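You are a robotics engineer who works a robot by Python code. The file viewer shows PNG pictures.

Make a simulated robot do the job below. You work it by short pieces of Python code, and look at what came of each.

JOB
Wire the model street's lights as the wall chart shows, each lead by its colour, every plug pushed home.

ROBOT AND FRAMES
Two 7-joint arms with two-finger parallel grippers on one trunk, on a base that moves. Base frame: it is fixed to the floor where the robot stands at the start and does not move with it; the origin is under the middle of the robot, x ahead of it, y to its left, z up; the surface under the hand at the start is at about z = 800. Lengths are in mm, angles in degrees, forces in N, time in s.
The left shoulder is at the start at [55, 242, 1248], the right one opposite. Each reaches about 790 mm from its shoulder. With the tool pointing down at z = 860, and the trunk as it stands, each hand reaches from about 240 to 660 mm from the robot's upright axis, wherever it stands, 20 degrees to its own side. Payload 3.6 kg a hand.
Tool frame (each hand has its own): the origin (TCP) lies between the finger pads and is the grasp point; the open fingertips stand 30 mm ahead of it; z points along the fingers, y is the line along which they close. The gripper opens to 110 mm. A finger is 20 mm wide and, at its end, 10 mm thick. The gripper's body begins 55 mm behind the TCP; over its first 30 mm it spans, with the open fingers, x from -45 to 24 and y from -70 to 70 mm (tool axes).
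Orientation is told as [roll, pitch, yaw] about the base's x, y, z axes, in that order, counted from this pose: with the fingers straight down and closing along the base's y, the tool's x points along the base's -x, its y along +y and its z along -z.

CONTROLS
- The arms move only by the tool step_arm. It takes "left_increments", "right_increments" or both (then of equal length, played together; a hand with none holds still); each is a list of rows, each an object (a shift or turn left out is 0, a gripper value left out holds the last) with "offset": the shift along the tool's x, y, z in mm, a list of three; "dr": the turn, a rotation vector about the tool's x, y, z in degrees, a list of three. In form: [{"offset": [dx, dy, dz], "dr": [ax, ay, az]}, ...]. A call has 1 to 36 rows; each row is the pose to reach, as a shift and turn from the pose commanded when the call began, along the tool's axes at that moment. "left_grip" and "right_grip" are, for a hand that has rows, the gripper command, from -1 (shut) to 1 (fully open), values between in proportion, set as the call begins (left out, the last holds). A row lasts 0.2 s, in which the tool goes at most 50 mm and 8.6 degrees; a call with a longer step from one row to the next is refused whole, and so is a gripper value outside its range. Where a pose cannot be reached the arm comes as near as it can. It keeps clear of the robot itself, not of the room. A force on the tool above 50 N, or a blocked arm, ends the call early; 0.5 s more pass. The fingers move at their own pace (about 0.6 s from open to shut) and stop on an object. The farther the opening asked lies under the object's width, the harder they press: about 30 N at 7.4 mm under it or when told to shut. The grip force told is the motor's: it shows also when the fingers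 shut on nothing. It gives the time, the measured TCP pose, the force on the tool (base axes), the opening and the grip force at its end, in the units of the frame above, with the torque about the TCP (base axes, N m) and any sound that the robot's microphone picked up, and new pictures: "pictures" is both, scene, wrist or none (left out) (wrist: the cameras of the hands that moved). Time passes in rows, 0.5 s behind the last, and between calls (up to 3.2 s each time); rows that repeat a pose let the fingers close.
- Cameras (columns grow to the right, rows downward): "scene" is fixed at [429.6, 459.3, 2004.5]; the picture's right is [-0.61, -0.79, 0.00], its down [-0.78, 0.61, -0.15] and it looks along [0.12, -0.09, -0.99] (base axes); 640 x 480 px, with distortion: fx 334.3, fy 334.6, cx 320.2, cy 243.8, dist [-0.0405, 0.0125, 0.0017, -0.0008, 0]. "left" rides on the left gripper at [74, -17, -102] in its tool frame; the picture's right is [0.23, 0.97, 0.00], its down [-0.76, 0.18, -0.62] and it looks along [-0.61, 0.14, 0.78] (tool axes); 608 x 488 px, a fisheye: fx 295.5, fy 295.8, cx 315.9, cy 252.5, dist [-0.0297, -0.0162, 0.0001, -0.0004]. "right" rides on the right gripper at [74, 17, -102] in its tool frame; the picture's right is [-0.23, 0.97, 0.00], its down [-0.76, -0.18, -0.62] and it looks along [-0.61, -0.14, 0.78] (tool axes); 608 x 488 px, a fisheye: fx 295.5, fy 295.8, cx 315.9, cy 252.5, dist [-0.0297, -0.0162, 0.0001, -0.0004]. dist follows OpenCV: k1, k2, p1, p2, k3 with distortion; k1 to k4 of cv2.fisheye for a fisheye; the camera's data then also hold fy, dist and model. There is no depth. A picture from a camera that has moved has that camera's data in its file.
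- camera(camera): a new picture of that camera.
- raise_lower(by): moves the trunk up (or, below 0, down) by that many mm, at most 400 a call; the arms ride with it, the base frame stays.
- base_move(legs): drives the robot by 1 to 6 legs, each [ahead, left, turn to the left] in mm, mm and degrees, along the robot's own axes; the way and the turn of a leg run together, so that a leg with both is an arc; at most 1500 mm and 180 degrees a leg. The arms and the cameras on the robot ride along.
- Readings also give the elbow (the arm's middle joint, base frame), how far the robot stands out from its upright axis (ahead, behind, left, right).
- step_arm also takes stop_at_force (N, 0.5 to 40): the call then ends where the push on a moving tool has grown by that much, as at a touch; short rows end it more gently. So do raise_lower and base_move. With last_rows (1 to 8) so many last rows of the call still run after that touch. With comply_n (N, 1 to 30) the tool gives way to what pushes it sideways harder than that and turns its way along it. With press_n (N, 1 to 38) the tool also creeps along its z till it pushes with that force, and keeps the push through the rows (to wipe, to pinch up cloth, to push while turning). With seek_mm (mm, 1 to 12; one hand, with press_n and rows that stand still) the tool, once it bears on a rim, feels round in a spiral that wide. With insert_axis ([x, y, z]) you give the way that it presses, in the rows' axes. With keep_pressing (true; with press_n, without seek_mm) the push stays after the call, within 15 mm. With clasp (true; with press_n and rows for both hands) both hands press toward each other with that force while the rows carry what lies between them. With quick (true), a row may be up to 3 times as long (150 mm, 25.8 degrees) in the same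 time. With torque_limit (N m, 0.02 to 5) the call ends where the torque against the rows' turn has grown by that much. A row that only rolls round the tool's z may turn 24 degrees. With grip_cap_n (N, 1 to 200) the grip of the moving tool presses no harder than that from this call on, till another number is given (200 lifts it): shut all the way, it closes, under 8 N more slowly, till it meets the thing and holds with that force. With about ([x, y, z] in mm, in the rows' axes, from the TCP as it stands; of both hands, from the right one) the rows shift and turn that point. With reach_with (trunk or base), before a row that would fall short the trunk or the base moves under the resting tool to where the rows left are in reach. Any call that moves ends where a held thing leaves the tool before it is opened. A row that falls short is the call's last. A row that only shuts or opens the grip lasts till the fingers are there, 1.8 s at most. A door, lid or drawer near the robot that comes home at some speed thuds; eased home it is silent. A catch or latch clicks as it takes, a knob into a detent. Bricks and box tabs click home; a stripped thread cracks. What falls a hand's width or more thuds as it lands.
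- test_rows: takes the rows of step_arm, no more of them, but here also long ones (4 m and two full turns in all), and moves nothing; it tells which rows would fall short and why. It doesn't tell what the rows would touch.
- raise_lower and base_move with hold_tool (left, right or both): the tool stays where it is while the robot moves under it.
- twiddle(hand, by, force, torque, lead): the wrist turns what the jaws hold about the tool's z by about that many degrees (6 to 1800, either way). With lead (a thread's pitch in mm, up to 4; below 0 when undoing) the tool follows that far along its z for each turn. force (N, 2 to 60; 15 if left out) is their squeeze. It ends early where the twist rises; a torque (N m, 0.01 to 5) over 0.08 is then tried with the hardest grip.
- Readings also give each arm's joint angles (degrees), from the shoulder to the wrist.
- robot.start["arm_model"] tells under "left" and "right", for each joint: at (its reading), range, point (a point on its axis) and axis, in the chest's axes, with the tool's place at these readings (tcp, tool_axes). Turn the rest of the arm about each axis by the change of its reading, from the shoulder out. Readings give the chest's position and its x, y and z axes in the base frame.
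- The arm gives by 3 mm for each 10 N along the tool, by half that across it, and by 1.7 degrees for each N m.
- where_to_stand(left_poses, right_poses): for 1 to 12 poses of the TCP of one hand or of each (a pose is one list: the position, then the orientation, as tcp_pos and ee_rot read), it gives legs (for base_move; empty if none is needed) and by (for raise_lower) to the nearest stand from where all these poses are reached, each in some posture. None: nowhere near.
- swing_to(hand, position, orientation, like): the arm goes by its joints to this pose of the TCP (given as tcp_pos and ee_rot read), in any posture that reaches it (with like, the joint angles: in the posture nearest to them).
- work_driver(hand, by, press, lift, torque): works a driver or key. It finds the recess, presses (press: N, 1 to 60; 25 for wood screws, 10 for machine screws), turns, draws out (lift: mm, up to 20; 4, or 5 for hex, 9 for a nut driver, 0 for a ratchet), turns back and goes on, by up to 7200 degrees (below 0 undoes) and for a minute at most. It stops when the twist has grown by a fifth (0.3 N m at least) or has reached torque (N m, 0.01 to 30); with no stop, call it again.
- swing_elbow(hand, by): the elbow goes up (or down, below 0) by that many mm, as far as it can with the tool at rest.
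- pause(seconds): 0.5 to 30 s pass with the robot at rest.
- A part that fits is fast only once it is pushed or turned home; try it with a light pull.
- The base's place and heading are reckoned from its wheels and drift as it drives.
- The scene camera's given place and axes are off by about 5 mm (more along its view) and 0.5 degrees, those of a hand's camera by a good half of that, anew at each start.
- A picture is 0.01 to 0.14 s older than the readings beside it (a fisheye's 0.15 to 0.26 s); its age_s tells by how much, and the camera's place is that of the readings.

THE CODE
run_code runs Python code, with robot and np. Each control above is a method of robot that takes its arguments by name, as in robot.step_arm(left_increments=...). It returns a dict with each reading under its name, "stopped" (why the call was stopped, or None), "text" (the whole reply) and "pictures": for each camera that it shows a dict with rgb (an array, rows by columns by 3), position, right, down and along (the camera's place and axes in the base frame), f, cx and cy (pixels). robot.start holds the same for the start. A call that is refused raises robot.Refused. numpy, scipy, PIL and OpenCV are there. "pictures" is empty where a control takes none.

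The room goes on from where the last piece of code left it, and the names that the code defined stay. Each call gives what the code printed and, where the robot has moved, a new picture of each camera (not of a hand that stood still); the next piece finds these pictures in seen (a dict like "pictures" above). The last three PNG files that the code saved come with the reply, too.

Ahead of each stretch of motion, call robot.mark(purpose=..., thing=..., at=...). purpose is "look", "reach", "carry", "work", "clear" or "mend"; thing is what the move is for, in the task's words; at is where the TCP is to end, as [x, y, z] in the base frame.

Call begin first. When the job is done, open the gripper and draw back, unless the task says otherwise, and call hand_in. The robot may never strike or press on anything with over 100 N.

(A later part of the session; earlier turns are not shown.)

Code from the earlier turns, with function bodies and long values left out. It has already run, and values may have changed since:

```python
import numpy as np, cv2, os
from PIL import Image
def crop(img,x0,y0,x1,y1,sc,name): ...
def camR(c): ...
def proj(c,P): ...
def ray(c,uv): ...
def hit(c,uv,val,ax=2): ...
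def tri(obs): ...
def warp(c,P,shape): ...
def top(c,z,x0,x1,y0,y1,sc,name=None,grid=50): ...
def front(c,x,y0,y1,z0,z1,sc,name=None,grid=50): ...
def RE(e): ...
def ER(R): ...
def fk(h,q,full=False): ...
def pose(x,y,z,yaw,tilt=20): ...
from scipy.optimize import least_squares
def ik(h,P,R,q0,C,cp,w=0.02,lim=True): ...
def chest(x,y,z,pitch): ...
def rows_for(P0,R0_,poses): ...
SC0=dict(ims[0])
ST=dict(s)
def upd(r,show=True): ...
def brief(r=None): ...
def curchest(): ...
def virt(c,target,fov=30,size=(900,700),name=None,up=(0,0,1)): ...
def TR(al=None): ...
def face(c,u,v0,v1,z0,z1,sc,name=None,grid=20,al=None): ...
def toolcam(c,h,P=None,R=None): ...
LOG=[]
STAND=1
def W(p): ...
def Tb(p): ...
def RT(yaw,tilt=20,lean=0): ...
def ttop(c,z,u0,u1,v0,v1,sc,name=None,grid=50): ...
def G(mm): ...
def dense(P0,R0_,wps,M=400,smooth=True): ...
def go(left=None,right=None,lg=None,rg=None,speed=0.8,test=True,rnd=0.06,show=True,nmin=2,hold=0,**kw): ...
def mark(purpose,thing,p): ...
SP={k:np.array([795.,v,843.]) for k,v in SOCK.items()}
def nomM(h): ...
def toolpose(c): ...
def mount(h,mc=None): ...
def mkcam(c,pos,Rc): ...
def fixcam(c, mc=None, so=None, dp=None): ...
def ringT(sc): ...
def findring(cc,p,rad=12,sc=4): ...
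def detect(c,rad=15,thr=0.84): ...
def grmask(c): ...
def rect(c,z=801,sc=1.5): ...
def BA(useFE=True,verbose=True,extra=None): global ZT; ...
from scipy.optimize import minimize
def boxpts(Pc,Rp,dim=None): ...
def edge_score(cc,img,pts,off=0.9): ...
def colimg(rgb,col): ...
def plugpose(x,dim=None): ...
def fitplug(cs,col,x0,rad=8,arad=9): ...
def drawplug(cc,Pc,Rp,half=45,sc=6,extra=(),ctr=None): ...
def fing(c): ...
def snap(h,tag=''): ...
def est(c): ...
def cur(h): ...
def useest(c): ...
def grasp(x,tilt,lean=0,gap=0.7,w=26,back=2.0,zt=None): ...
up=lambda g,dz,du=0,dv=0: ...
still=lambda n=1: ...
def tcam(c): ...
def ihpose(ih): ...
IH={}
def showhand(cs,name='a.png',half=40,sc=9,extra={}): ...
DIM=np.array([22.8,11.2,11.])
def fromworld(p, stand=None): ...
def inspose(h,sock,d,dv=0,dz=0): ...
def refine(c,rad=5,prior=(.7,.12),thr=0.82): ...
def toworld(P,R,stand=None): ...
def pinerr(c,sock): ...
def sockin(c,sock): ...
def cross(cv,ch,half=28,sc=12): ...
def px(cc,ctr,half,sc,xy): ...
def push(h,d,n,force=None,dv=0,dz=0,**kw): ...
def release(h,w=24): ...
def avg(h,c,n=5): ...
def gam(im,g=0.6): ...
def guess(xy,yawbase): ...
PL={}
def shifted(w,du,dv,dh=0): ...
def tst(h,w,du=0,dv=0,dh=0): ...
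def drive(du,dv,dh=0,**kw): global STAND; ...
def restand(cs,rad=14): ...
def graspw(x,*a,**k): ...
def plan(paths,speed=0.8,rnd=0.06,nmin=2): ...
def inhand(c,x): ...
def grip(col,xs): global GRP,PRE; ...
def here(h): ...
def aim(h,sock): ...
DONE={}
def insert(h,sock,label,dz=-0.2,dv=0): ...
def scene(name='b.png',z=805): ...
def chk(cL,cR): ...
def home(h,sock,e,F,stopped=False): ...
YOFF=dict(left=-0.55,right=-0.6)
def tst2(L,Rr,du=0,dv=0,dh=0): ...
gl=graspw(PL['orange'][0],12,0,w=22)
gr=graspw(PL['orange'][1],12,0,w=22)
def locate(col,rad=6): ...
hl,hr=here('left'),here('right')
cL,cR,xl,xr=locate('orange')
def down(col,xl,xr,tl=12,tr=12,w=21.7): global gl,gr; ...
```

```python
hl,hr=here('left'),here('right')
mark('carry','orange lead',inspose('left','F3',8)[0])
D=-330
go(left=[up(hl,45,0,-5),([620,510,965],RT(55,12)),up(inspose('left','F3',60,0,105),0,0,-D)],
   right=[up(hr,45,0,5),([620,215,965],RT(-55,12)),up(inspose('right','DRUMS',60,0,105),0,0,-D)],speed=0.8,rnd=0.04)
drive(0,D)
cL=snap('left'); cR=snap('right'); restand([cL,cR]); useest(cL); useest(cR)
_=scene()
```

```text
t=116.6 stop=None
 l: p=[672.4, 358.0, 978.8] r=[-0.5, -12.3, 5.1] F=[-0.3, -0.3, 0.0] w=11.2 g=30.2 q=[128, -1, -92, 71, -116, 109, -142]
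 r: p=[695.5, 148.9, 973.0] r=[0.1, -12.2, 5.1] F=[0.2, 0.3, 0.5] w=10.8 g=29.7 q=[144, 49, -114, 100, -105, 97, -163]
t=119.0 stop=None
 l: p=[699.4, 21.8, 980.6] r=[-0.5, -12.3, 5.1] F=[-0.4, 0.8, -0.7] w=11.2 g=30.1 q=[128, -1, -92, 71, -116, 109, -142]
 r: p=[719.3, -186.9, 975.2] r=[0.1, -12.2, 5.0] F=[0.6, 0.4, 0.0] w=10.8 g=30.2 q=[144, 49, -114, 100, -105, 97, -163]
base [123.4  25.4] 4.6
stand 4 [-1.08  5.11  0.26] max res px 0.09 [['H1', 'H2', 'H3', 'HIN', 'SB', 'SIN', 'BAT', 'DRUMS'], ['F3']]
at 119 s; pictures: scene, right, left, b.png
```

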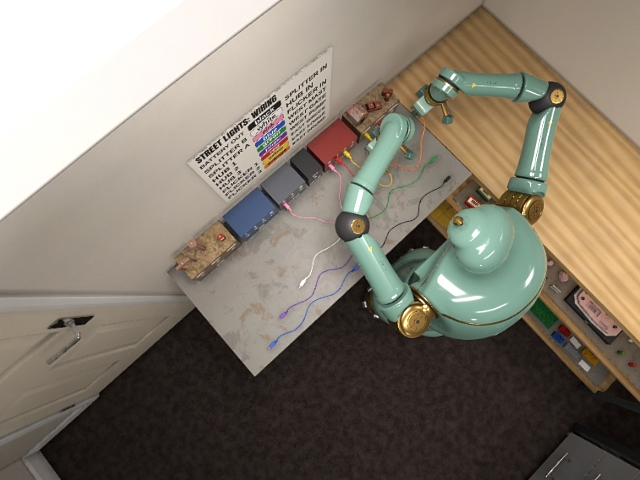

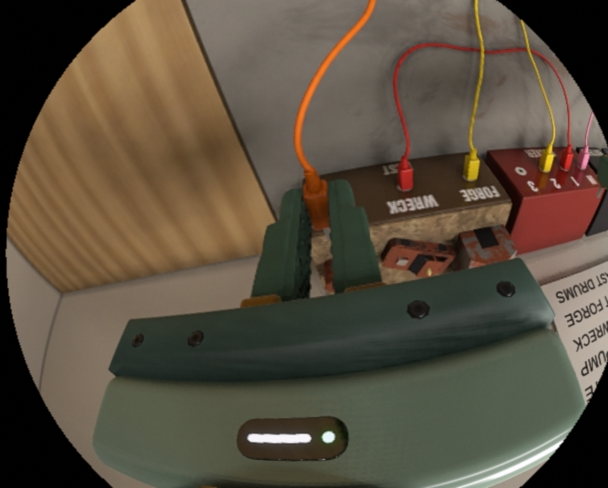

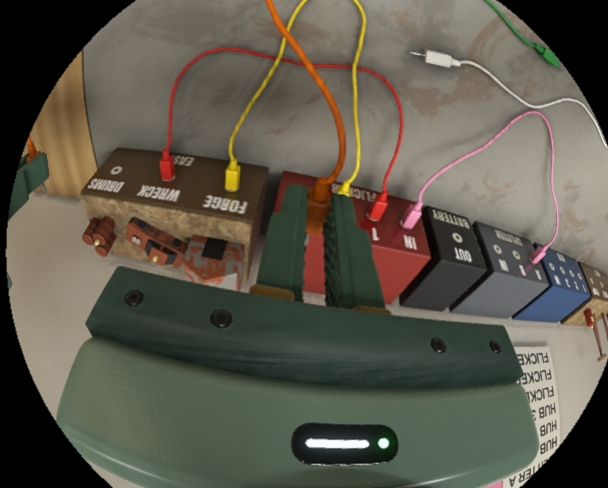

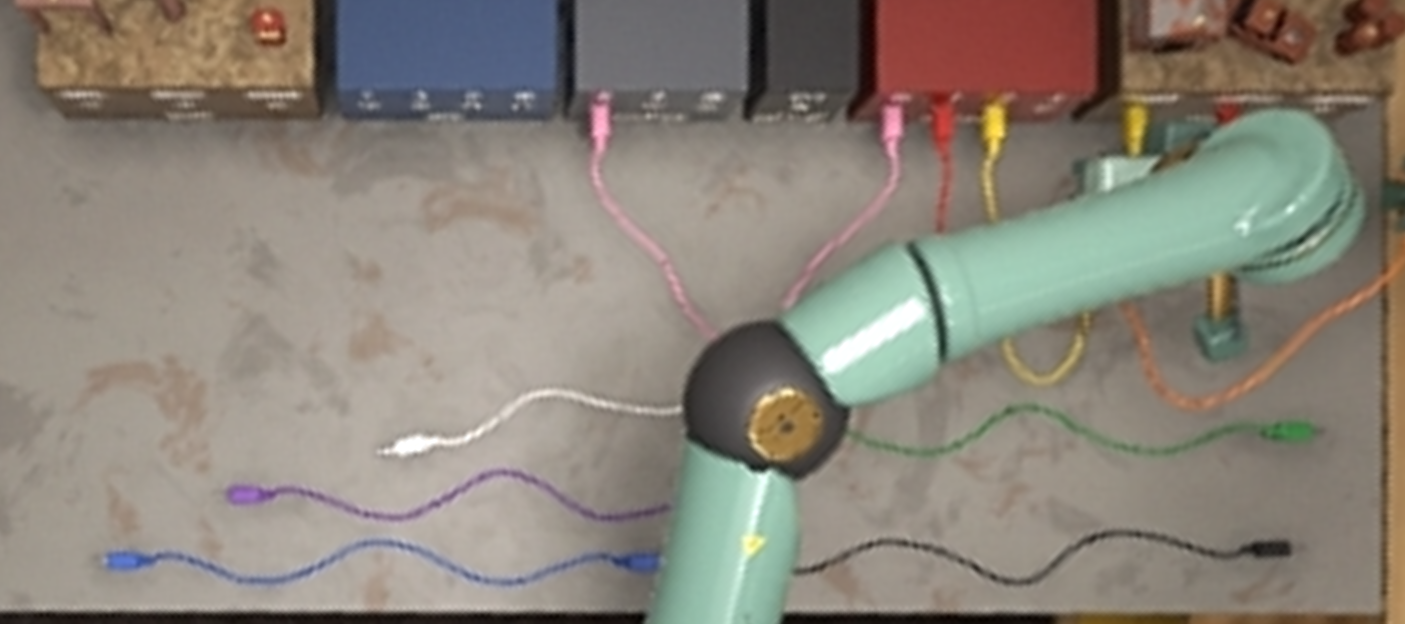

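```python
go(left=[inspose('left','F3',22,0,30),inspose('left','F3',8)],right=[inspose('right','DRUMS',22,0,30),inspose('right','DRUMS',8)],speed=0.6)
cL=snap('left'); cR=snap('right'); restand([c for c in LOG if c['stand']==STAND],5)
cL=aim('left','F3'); cR=aim('right','DRUMS'); chk(cL,cR)
```

```text
t=120.9 stop=None
 l: p=[751.9, 23.6, 872.3] r=[-0.3, -12.1, 5.1] F=[1.2, -0.1, -0.4] w=11.2 g=29.9 q=[116, -5, -97, 59, -119, 97, -144]
 r: p=[773.1, -182.0, 872.0] r=[0.1, -12.2, 5.0] F=[0.2, 0.1, -0.6] w=10.8 g=30.1 q=[128, 44, -114, 90, -108, 83, -160]
stand 4 [-1.3   5.92  0.31] max res px 0.15 [['H1', 'H2', 'H3', 'HIN', 'SB', 'SIN', 'BAT', 'DRUMS'], ['F3'], ['SB', 'SIN', 'BAT', 'DRUMS'], ['F3']]
left F3 err [-7.97 -0.14  0.42] [0.68 0.13] dp [ 0.23  0.52 -0.19  0.01  0.    0.05] 4 res 0.17
right DRUMS err [-7.21  1.14  0.05] [0.64 0.12] dp [-0.36  0.25  0.1   0.01  0.    0.04] 1 res 0.14
at 121 s; pictures: scene, right, left, a.png
```

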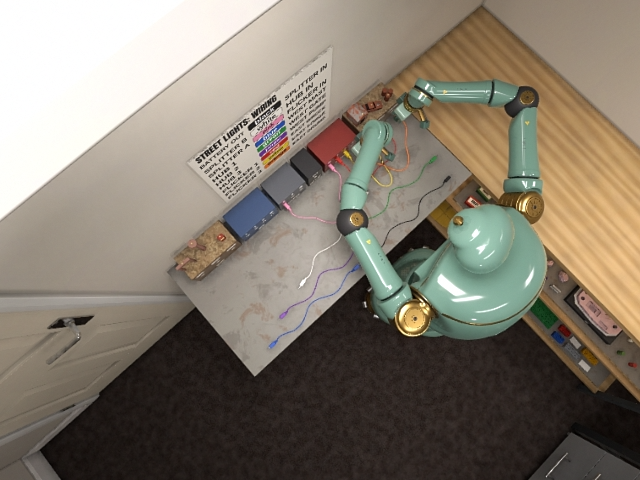

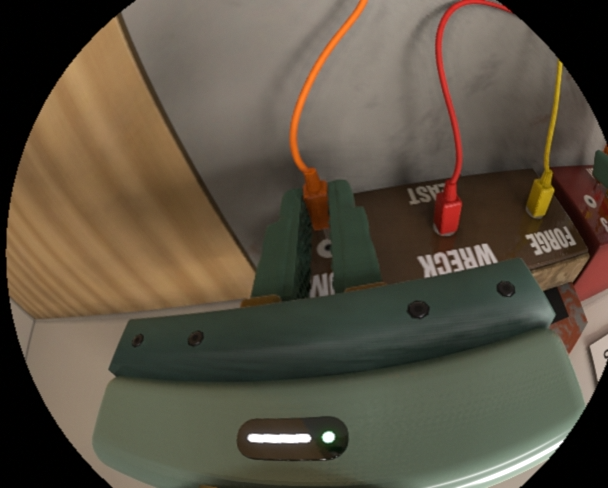

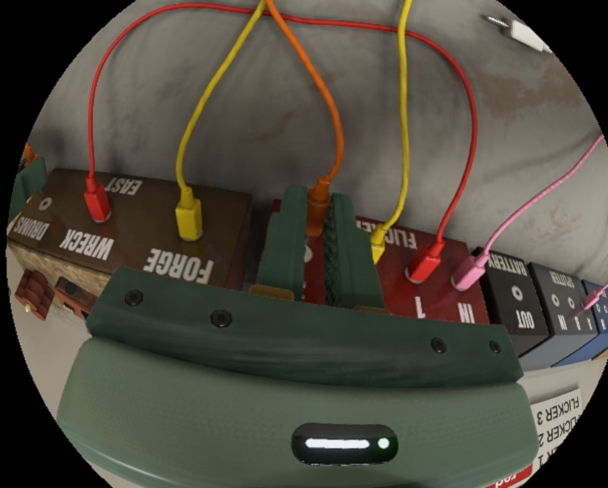

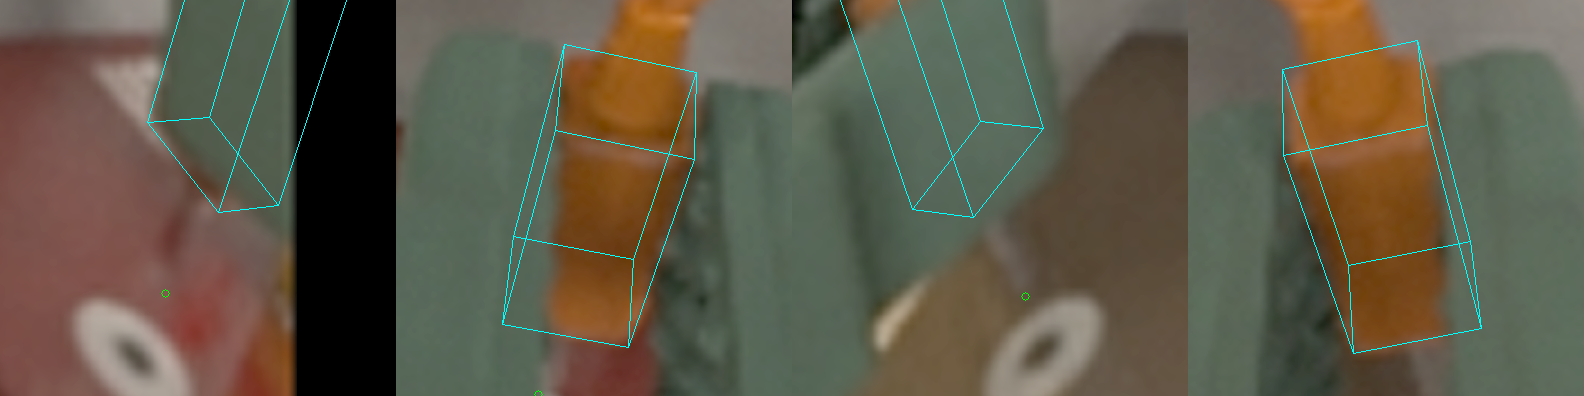

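```python
def partring(c,sock,rad=3,sc=5):
    cc=fixcam(c); p=SP[sock]; h=c['hand']; t=tcam(c); m=np.full((488,608),255,np.uint8); w=c['w']/2+0.3; yo=YOFF[h]
    for sg in(-1,1):
        pts=[(x,yo+sg*y,z) for x in(-11,11) for y in(w-0.6,w+16) for z in(-55,31)]
        cv2.fillConvexPoly(m,cv2.convexHull((proj(t,pts)*8).round().astype(np.int32)),0,shift=3)
    pc,Rp=ihpose(IH[h])
    cv2.fillConvexPoly(m,cv2.convexHull((proj(t,boxpts(pc,Rp,DIM+2))*8).round().astype(np.int32)),0,shift=3)
    cv2.fillConvexPoly(m,cv2.convexHull((proj(t,boxpts(pc+Rp[:,0]*18,Rp,np.array([15,4.5,4.5])))*8).round().astype(np.int32)),0,shift=3)
    n=int(10.5*sc); Z,V=np.mgrid[-n:n+1,-n:n+1]/sc; P=np.stack([np.full_like(Z,p[0]),p[1]+V,p[2]+Z],-1)@TR().T
    im=warp(cc,P,Z.shape); mm=dict(cc); mm['rgb']=m; ok=(warp(mm,P,Z.shape)>250)&(np.hypot(Z,V)<10.5)
    if ok.sum()<1200: return 0,None,None,im
    g=im.astype(float).min(2)[ok]; g=(g-g.mean())/g.std(); z=Z[ok]; v=V[ok]
    def sco(x):
        r=np.hypot(v-x[0],z-x[1]); T=1/(1+np.exp((r-7)/.35))-1/(1+np.exp((r-2.4)/.35)); return -np.mean(g*(T-T.mean()))/(T.std()+1e-6)
    x=min(((sco((a,b)),(a,b)) for a in np.arange(-rad,rad+.1,.5) for b in np.arange(-rad,rad+.1,.5)))[1]
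    r=minimize(sco,x,method='Nelder-Mead'); q=p+np.r_[0,r.x]
    im=im.copy(); im[~ok]//=3
    return -r.fun,proj(cc,W(q))[0],r.x,im
out=[]
for c,k in((cL,'F3'),(cR,'DRUMS')):
    s_,uv,d,im=partring(c,k); print(k,s_,d); out.append(cv2.resize(gam(im),None,fx=2,fy=2))
Image.fromarray(np.hstack(out)).save('a.png')
```

```text
F3 0.9961669300814101 [-0.57736618  0.02489664]
DRUMS 0.9962143482025275 [-0.53410059  0.35181836]
at 121 s; pictures: a.png
```

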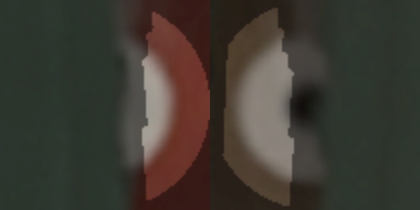

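```python
def aim(h,sock):
    c=refine(snap(h,sock)); s_,uv,d,_=partring(c,sock)
    if s_>0.95:
        rings=dict(c['rings']); rings[sock]=uv
        def f(x):
            cc=fixcam(c,dp=x)
            return np.r_[(proj(cc,[W(SP[k]) for k in rings])-np.array(list(rings.values()))).ravel()/0.4,x/np.repeat((.7,.12),3)]
        c['dp']=least_squares(f,c['dp']).x; c['res']=f(c['dp'])[:-6]*0.4
    useest(c); e,a=pinerr(c,sock)
    print(h,sock,'err',e.round(2),a.round(2),'dp',c['dp'].round(2),len(c['rings']),'own ring',round(s_,2),None if d is None else d.round(2),'res',np.abs(c.get('res',np.zeros(1))).max().round(2)); return c
cR=aim('right','DRUMS')
ok=insert('right','DRUMS','orange plug into EAST DRUMS',dz=-0.1); print(ok)
if ok:
    release('right',22)
    cL=aim('left','F3')
    ok=insert('left','F3','orange plug into FLICKER 3',dz=-0.1); print(ok)
```

```text
right DRUMS err [-7.1   1.63 -0.34] [0.62 0.11] dp [-0.17  0.49  0.11  0.04  0.    0.01] 1 own ring 1.0 [-0.26  0.19] res 0.1
enter [ 0.24 -0.28 -0.15] F [-0.1  0.2  1.4] stopped in row 5 (ri 1
False
at 122 s; pictures: scene, right
```

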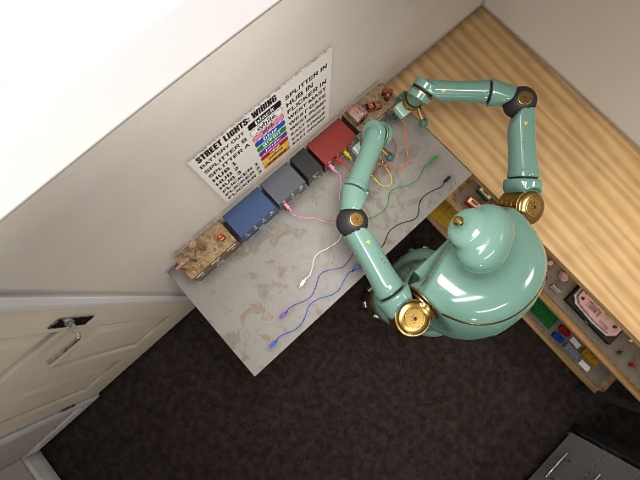

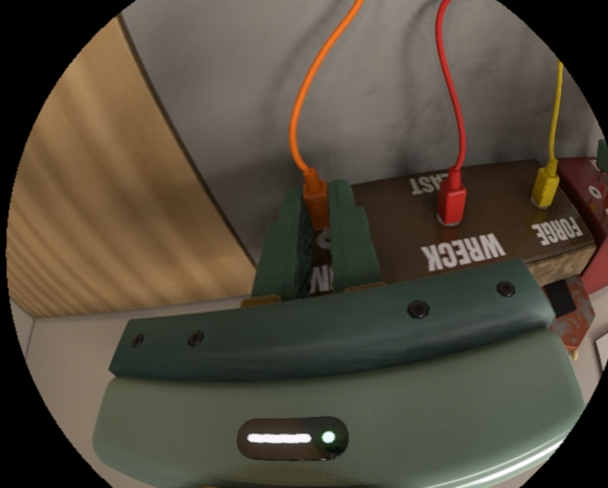

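```python
cR=aim('right','DRUMS'); cv=refine(snap('left')); avg('right',cR); avg('left',cv)
P,R=toworld(*est(cR),cR['stand']); pc,Rp=ihpose(IH['right'])
a=drawplug(fixcam(cv),P+R@pc,R@Rp,16,20,[W(SP['DRUMS'])],ctr=W(SP['DRUMS']))
b=drawplug(tcam(cR),pc,Rp,20,16,sockin(cR,'DRUMS'),ctr=sockin(cR,'DRUMS')[0])
Image.fromarray(gam(np.hstack([a,b]),0.5)).save('a.png')
```

```text
right DRUMS err [ 0.25  0.01 -0.39] [0.09 0.09] dp [ 0.04  0.24 -0.28  0.01  0.   -0.03] 1 own ring 0.99 [-0.34  0.29] res 0.1
at 122 s; pictures: a.png
```

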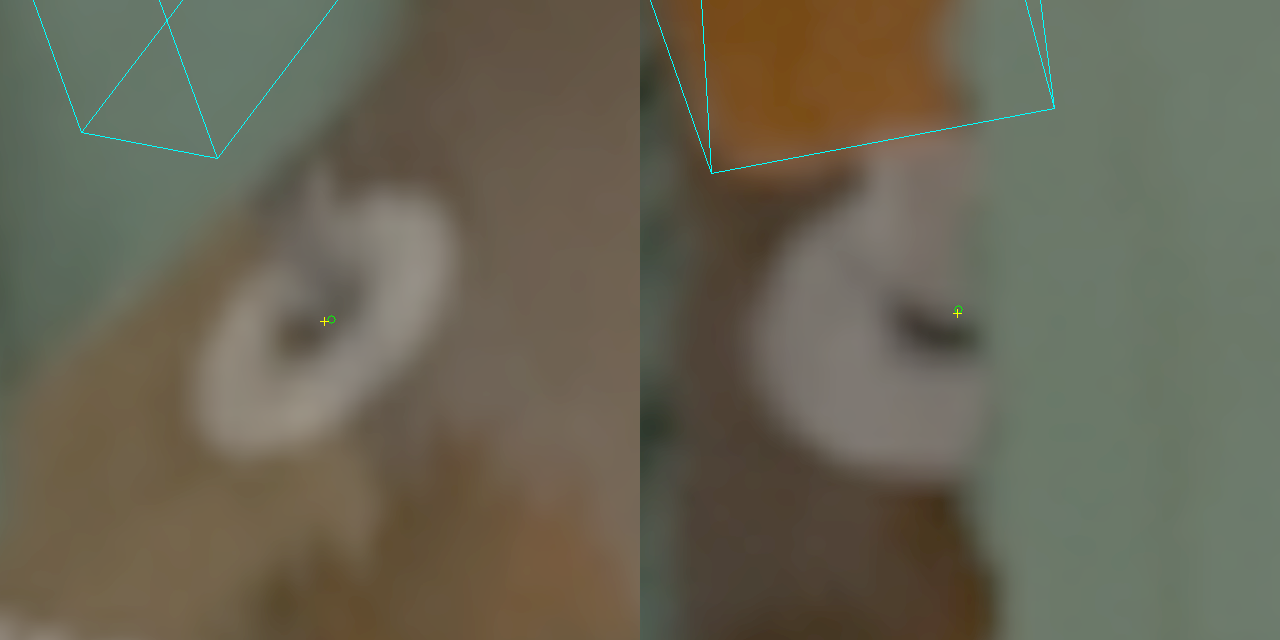

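```python
def enter2(h,sock,dv,dz,depth=5):
    r=go(**{h:[inspose(h,sock,0.2,dv,dz),inspose(h,sock,-depth,dv,dz)]},speed=0.035,stop_at_force=6,rnd=0.02,show=False)
    c=refine(snap(h,sock)); e,a=pinerr(c,sock); F=Tb(r[h+'_contact_force'])
    print('enter',e.round(2),'F',F.round(1),(r['stopped'] or '')[:20],len(c['rings']))
    if e[0]<2: return False
    return home(h,sock,e,F)
ok=enter2('right','DRUMS',0,0.5); print(ok)
if ok:
    release('right',22)
    cL=aim('left','F3')
    ok=insert('left','F3','orange plug into FLICKER 3',dz=0.2); print(ok)
```

```text
enter [ 3.11 -0.09  0.6 ] F [-3.4 -0.6  1.8]  1
right t 125.6 p [ 776.7 -245.7  872.6] F [-22.2  -0.5   0.7] T [-0.04, 0.43, -0.02] w 10.8  ['heard: snap']
 home [13.01 -0.32  0.33] [ 0.4 -1.6]
right t 126.4 p [ 775.3 -247.6  871.7] F [ 2.5 -1.6  3. ] T [0.0, -0.1, -0.03] w 10.8  []
 pull [12.63 -0.87  0.75]
True
left F3 err [-8.22  0.79 -0.02] [0.6  0.03] dp [ 0.28  0.16 -0.42 -0.07 -0.   -0.02] 3 own ring 0.99 [-0.37 -0.1 ] res 0.09
enter [ 1.41 -0.05  0.96] F [ 0.6 -1.5  2.7] stopped in row 7 (le 3
False
at 129 s; pictures: scene, right, left
```

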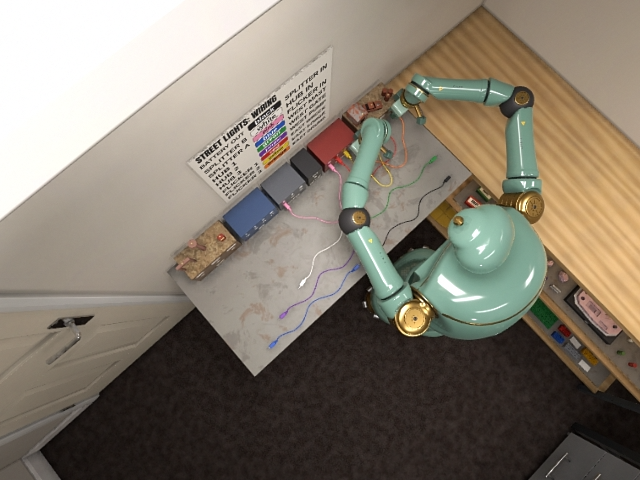

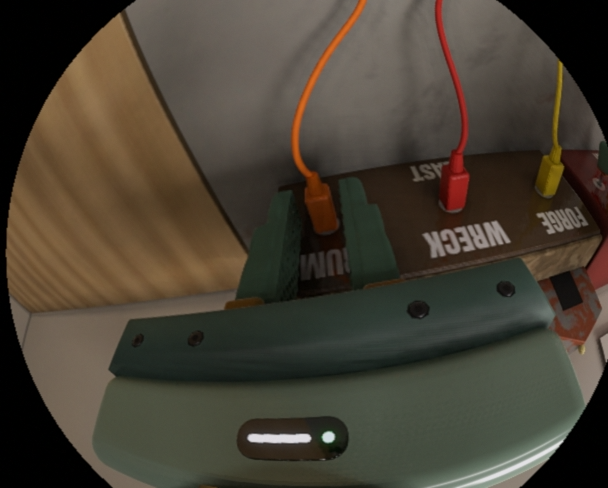

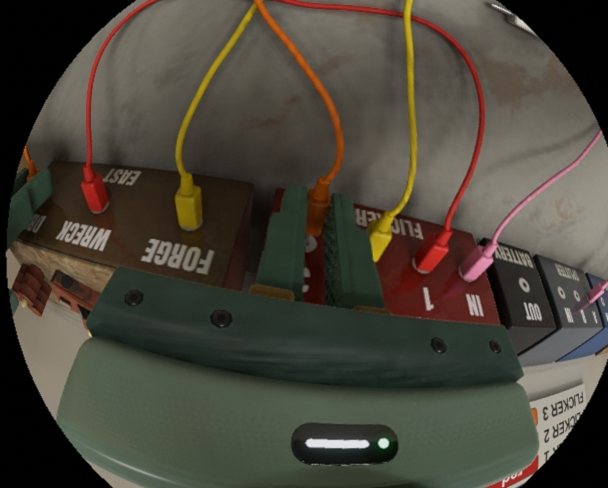

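```python
cL=aim('left','F3')
def home(h,sock,e,F,stopped=False):
    cmd=e[0]-F[0]/2.3
    r=push(h,13.9-0.9*e[2]+7.8-cmd,7,25,dv=float(np.clip(F[1]/5,-.5,.5)),dz=float(np.clip(F[2]/4,-.6,.6))); sn='snap' in r['text']
    c=refine(snap(h,sock)); e,a=pinerr(c,sock); F=-Tb(r[h+'_contact_force'])[0]; print(' home',e.round(2),a.round(1))
    if not(sn and e[0]+0.9*e[2]>12.7 and F>14): return False
    r=push(h,-(F+2.6)/2.25,3)
    c=refine(snap(h,sock)); e2,a=pinerr(c,sock); print(' pull',e2.round(2))
    DONE[sock]=(round(e[0],2),round(F,1),round(e2[0],2)); useest(c)
    return e2[0]>e[0]-0.8
r=go(left=[inspose('left','F3',-5,-0.2,1.3)],speed=0.035,stop_at_force=6,show=False)
c=refine(snap('left')); e,a=pinerr(c,'F3'); F=Tb(r['left_contact_force']); print(e.round(2),F.round(1),r['stopped'])
if e[0]>2: print(home('left','F3',e,F))
```

```text
left F3 err [ 1.45 -0.13  1.06] [0.48 0.46] dp [ 0.29 -0.1   0.19 -0.01 -0.01 -0.02] 3 own ring 0.99 [ 0.1  -0.19] res 0.09
[ 2.5  -0.58  1.14] [-2.  -1.7  3. ] None
left t 131.6 p [773.7 -39.3 875. ] F [-20.6   4.5  -0.6] T [0.14, 0.48, 0.12] w 11.2  ['heard: snap']
 home [13.13 -0.85  1.24] [ 0.8 -1.8]
left t 132.4 p [772.4 -38.6 873.6] F [0.4 1.  1.8] T [0.05, -0.05, 0.03] w 11.2  []
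 pull [12.95 -0.42  1.46]
True
at 132 s; pictures: scene, left
```

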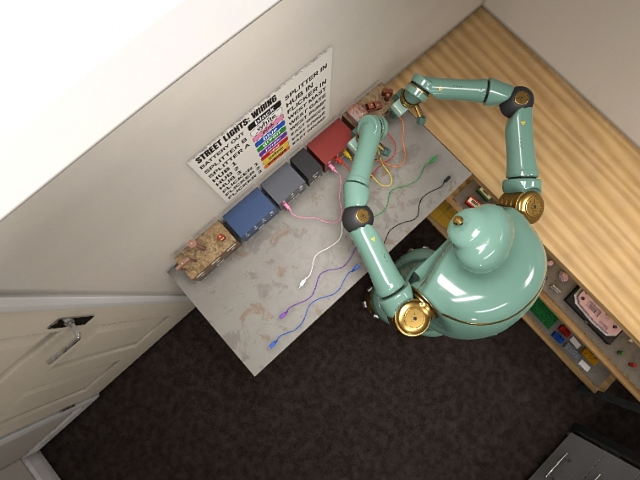

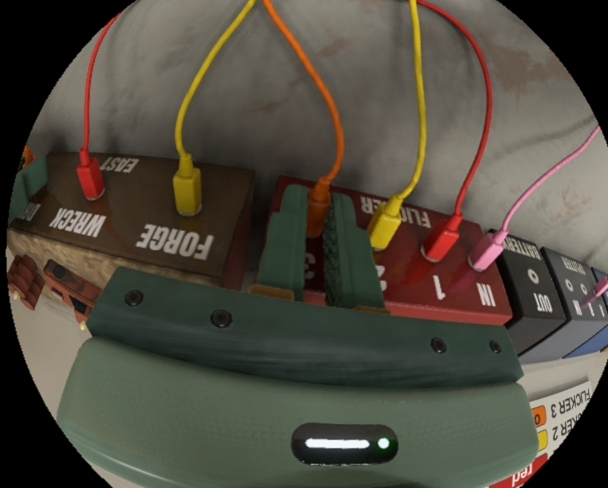

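```python
r=push('left',-1.0,1); print(pinerr(refine(snap('left')),'F3')[0].round(2))
mark('clear','orange plugs',[765,-32,905])
release('left',22); hl,hr=here('left'),here('right')
gl=graspw(PL['green'][0],12,0,w=22); gr=graspw(PL['green'][1],12,0,w=22)
mark('reach','green lead',gl[0])
go(left=[up(hl,35,-6),([715,20,925],RT(25,12)),up(gl,70,15,-10),up(gl,40)],right=[up(hr,35,-6),([715,-238,925],RT(-25,12)),up(gr,70,15,0),up(gr,40)],speed=0.8,rnd=0.04)
cL,cR,xl,xr=locate('green'); _=scene()
```

```text
left t 132.7 p [772.2 -38.6 873.4] F [ 4.  -0.8  2.4] T [-0.01, -0.21, 0.02] w 11.2  []
[12.73 -0.56  1.54]
t=138.2 stop=None
 l: p=[538.5, 189.4, 874.2] r=[0.4, -12.2, 93.0] F=[0.4, -0.6, -0.8] w=22.0 g=0.2 q=[114, 29, -91, 122, -127, 125, -42]
 r: p=[573.8, -190.6, 872.4] r=[0.0, -11.7, -87.2] F=[-0.1, -0.3, 0.2] w=21.9 g=0.1 q=[132, 55, -112, 129, -120, 111, -53]
[555.2 157.9  90.4] [554.5 157.7  88.4] [ 556.2 -240.8  -90.4] [ 557.8 -241.5  -91.5] [-0.1  0.   0.1  0.  -0.   0. ] [0. 0. 0. 0. 0. 0.]
at 138 s; pictures: scene, right, left, a.png, b.png
```

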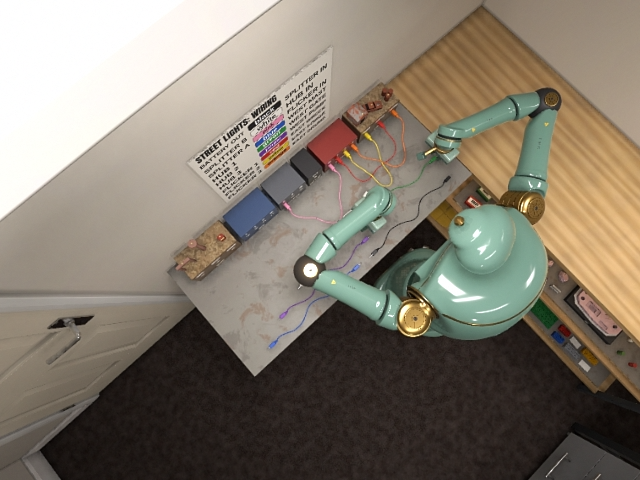

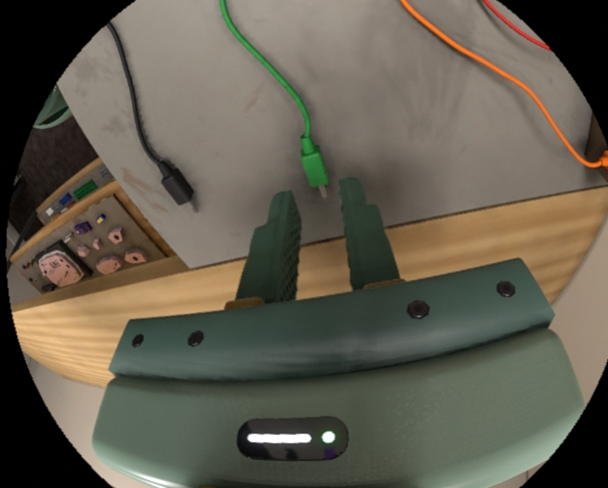

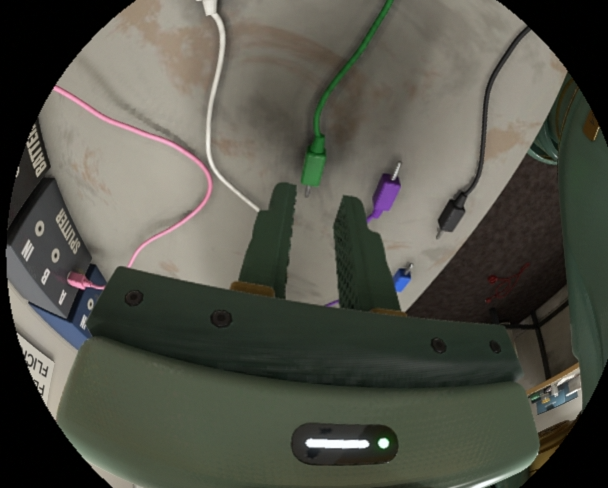

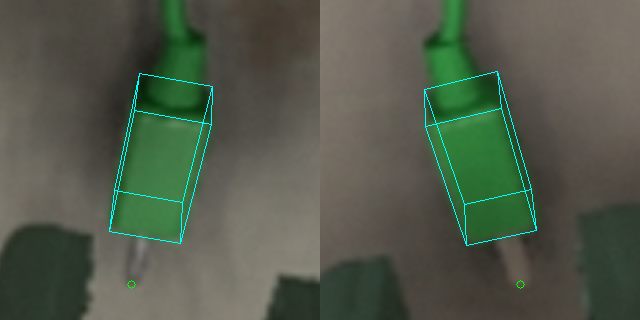

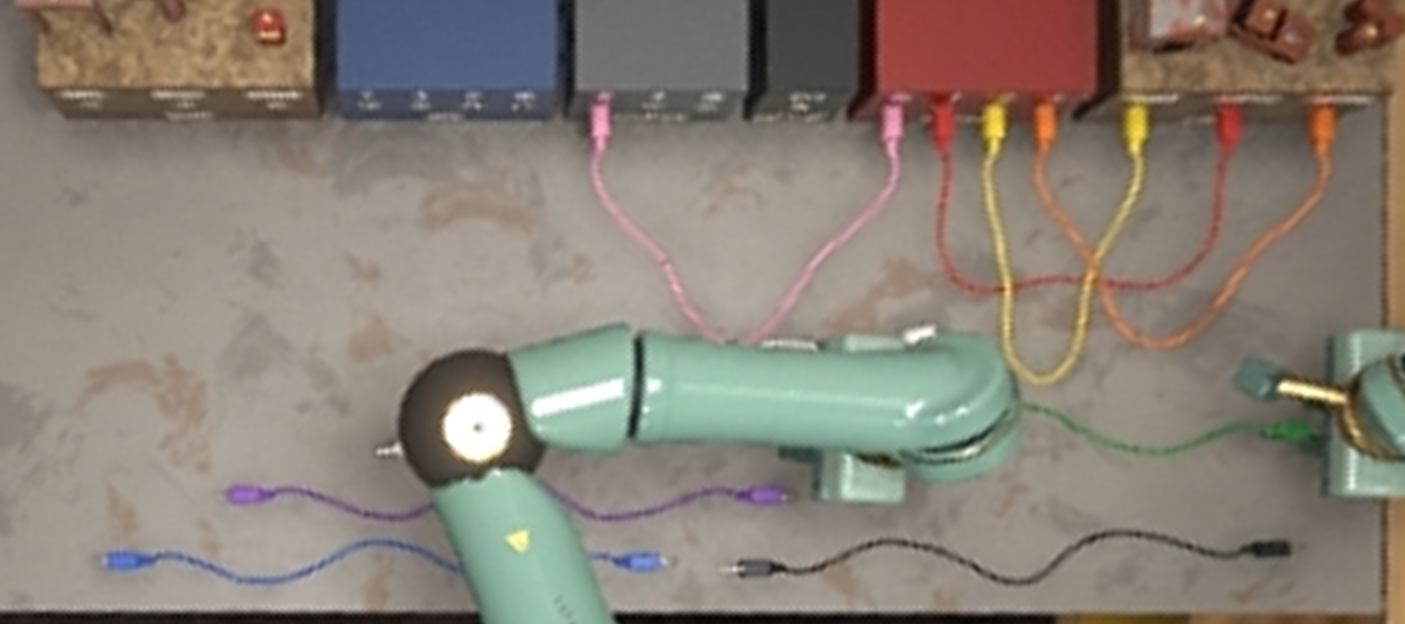

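```python
def down(col,xl,xr,tl=12,tr=12,w=21.7):
    global gl,gr
    gl=graspw(xl,tl,0,w=w,gap=0.9); gr=graspw(xr,tr,0,w=w,gap=0.9)
    go(left=[up(gl,20),gl],right=[up(gr,20),gr],speed=0.27,show=False)
    grip(col,dict(left=xl,right=xr))
    for h,g in(('left',gl),('right',gr)):
        z0=est(PRE[h])[0][2]; z1=est(refine(GRP[h]))[0][2]; z=(z0+z1+0.6*g[0][2])/2.6
        d=z-z0-0.3; IH[h][2]+=d/np.cos(np.radians(IH[h][3])); IH[h][0]-=0.6*(z-z0)
        print(h,round(z0,2),round(z1,2),round(g[0][2],2),IH[h].round(2))
down('green',xl,xr,15,12)
```

```text
left z 833.17 plug [554.8 157.5  91.2] in hand [-2.06  0.91 28.51] 14.9 ['HIN', 'SB', 'SIN']
right z 832.64 plug [ 557.2 -241.3  -90.7] in hand [-2.42  0.76 27.63] 12.2 []
t=140.6 stop=None
 l: p=[541.3, 188.0, 834.6] r=[0.0, -14.9, 95.0] F=[0.6, 0.3, 0.0] w=10.9 g=29.9 q=[111, 26, -95, 120, -132, 123, -39]
 r: p=[571.2, -192.6, 833.2] r=[0.2, -12.2, -85.9] F=[0.4, -0.5, -0.1] w=11.0 g=29.9 q=[127, 55, -114, 130, -125, 106, -50]
left 833.17 834.08 833.12 [-2.26 -0.55 28.55 14.91]
right 832.64 833.63 832.97 [-2.69 -0.6  27.8  12.23]
at 141 s; pictures: scene, right, left, a.png
```

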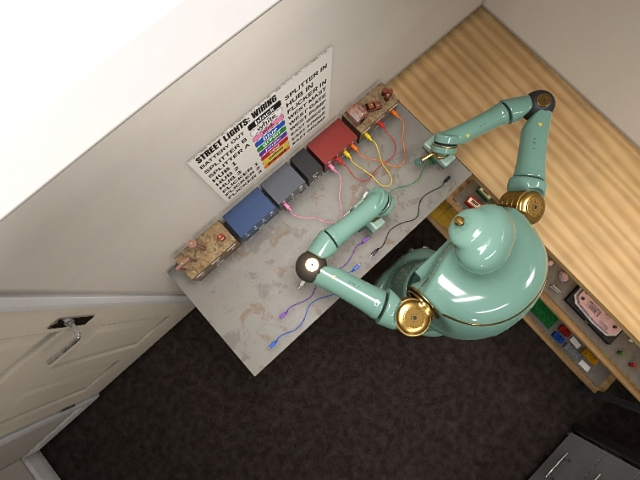

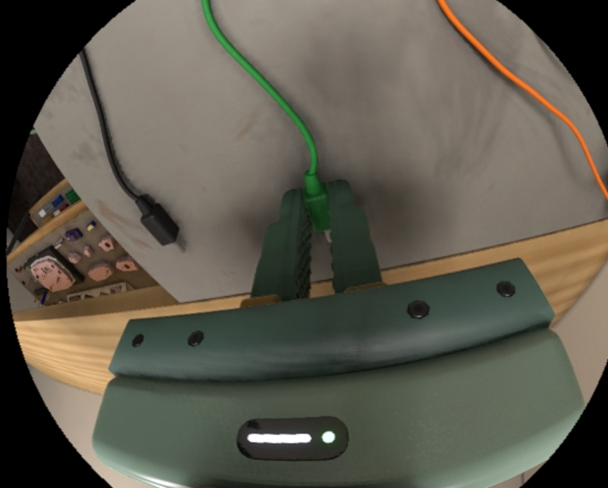

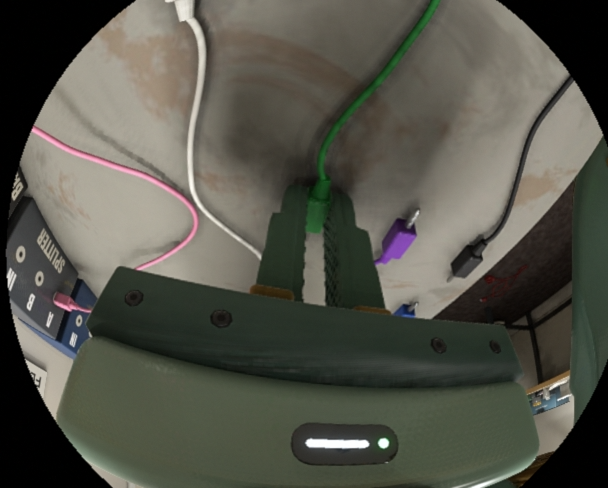

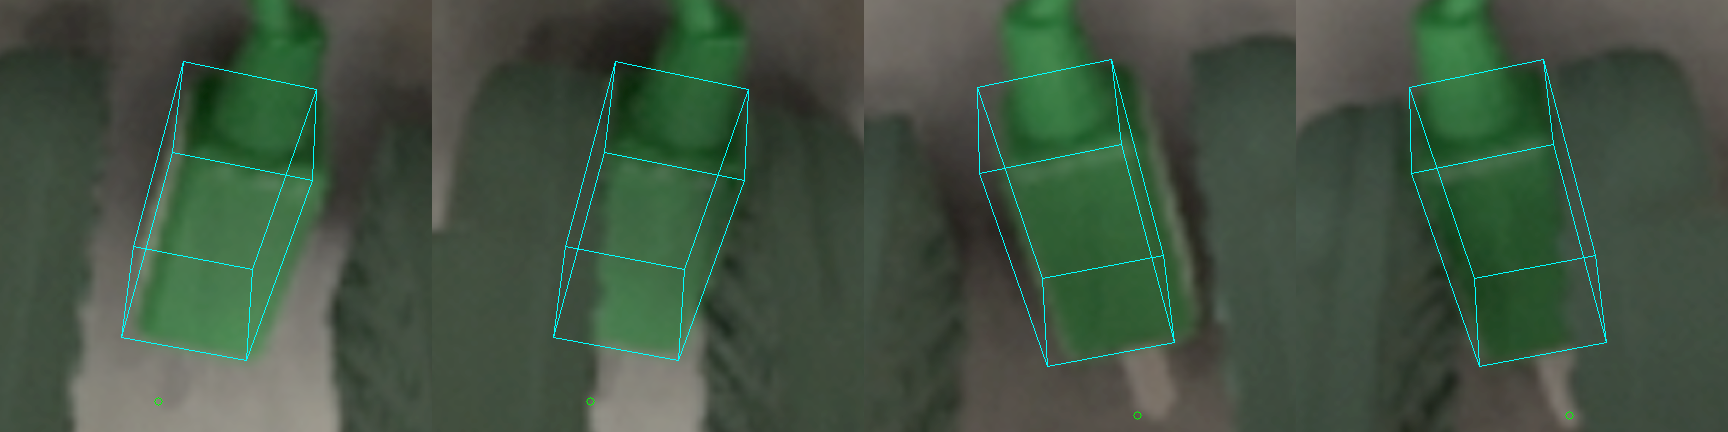

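```python
for uv in [(195,308),(100,393),(45,448),(60,478),(250,330)]: print(uv,Tb(hit(SC0,uv,0)[0]).round())
for uv in [(75,322),(50,362),(0,296),(190,293)]: print(uv,[Tb(hit(SC0,uv,z)[0]).round() for z in (1000,)])
crop(SC0['rgb'],0,240,320,480,3.5,'a.png')
```

```text
(195, 308) [ 902. 1029.    0.]
(100, 393) [ 902. 1749.    0.]
(45, 448) [ 877. 2169.    0.]
(60, 478) [ 692. 2198.    0.]
(250, 330) [586. 870.   0.]
(75, 322) [array([ 896., 1021., 1000.])]
(50, 362) [array([ 854., 1147., 1000.])]
(0, 296) [array([1116., 1149., 1000.])]
(190, 293) [array([ 729.,  709., 1000.])]
at 141 s; pictures: a.png
```

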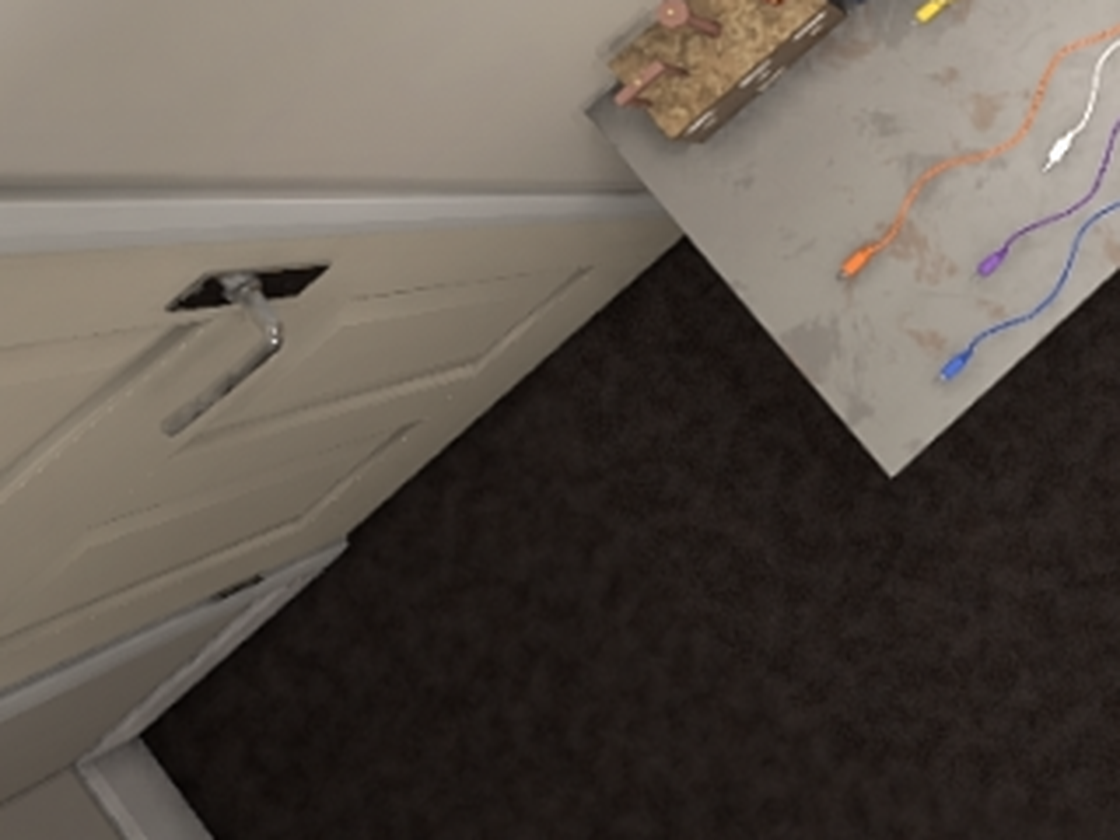

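```python
hl,hr=here('left'),here('right')
mark('carry','green lead',inspose('left','GATE',8)[0])
D=475
go(left=[up(hl,45,-3,-5),([590,165,965],RT(55,15)),up(inspose('left','GATE',65,0,105),0,0,-D)],
   right=[up(hr,45,-3,5),([590,-160,965],RT(-55,12)),up(inspose('right','H2',65,0,105),0,0,-D)],speed=0.8,rnd=0.04)
drive(0,D)
cL=snap('left'); cR=snap('right'); restand([cL,cR]); useest(cL); useest(cR)
go(left=[inspose('left','GATE',22,0,30),inspose('left','GATE',8)],right=[inspose('right','H2',22,0,30),inspose('right','H2',8)],speed=0.6)
cL=snap('left'); cR=snap('right'); restand([c for c in LOG if c['stand']==STAND],5)
cL=aim('left','GATE'); cR=aim('right','H2'); chk(cL,cR)
```

```text
t=144.4 stop=None
 l: p=[674.9, 252.1, 976.0] r=[0.1, -15.0, 4.4] F=[0.8, -0.1, -1.1] w=10.9 g=30.1 q=[132, 39, -97, 103, -116, 105, -149]
 r: p=[697.7, 8.8, 977.5] r=[0.0, -12.0, 4.8] F=[0.1, 0.2, -0.8] w=11.0 g=29.9 q=[136, 21, -103, 92, -104, 98, -141]
t=147.3 stop=None
 l: p=[639.9, 734.8, 976.5] r=[0.1, -15.0, 4.3] F=[-0.8, -0.3, -0.7] w=10.9 g=29.8 q=[132, 39, -97, 103, -116, 105, -149]
 r: p=[659.5, 490.6, 976.8] r=[0.1, -12.0, 4.5] F=[0.4, 0.4, 0.8] w=11.0 g=29.9 q=[136, 21, -103, 92, -104, 98, -141]
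base [126.4 510.1] 4.2
stand 5 [ 0.48 -3.7   0.51] max res px 0.43 [['MAST', 'PUMP', 'H1', 'H2', 'H3', 'HIN'], ['GATE', 'MAST', 'PUMP', 'H1', 'HIN', 'SB', 'SIN', 'BAT']]
t=149.2 stop=None
 l: p=[691.9, 739.0, 871.6] r=[-0.2, -15.0, 4.7] F=[0.2, -0.6, -0.7] w=10.9 g=29.9 q=[119, 35, -100, 94, -121, 92, -146]
 r: p=[712.9, 496.0, 871.2] r=[0.1, -12.0, 4.5] F=[-0.2, -0.2, 0.4] w=11.0 g=29.8 q=[124, 17, -108, 83, -109, 87, -141]
stand 5 [ 0.37 -3.2   0.5 ] max res px 0.41 [['MAST', 'PUMP', 'H1', 'H2', 'H3', 'HIN'], ['GATE', 'MAST', 'PUMP', 'H1', 'HIN', 'SB', 'SIN', 'BAT'], ['MAST', 'PUMP', 'H1', 'H2'], ['MAST', 'PUMP', 'H1', 'HIN', 'SB', 'SIN', 'BAT']]
left GATE err [-7.76 -0.26 -0.86] [0.52 0.11] dp [ 0.59 -0.38 -0.13 -0.02 -0.01  0.05] 4 own ring 1.0 [0.28 0.04] res 0.15
right H2 err [-7.92  1.36 -0.16] [ 0.26 -0.21] dp [-0.54  0.99 -0.48 -0.06  0.01 -0.04] 7 own ring 1.0 [-0.45  0.04] res 0.49
at 149 s; pictures: scene, right, left, a.png
```

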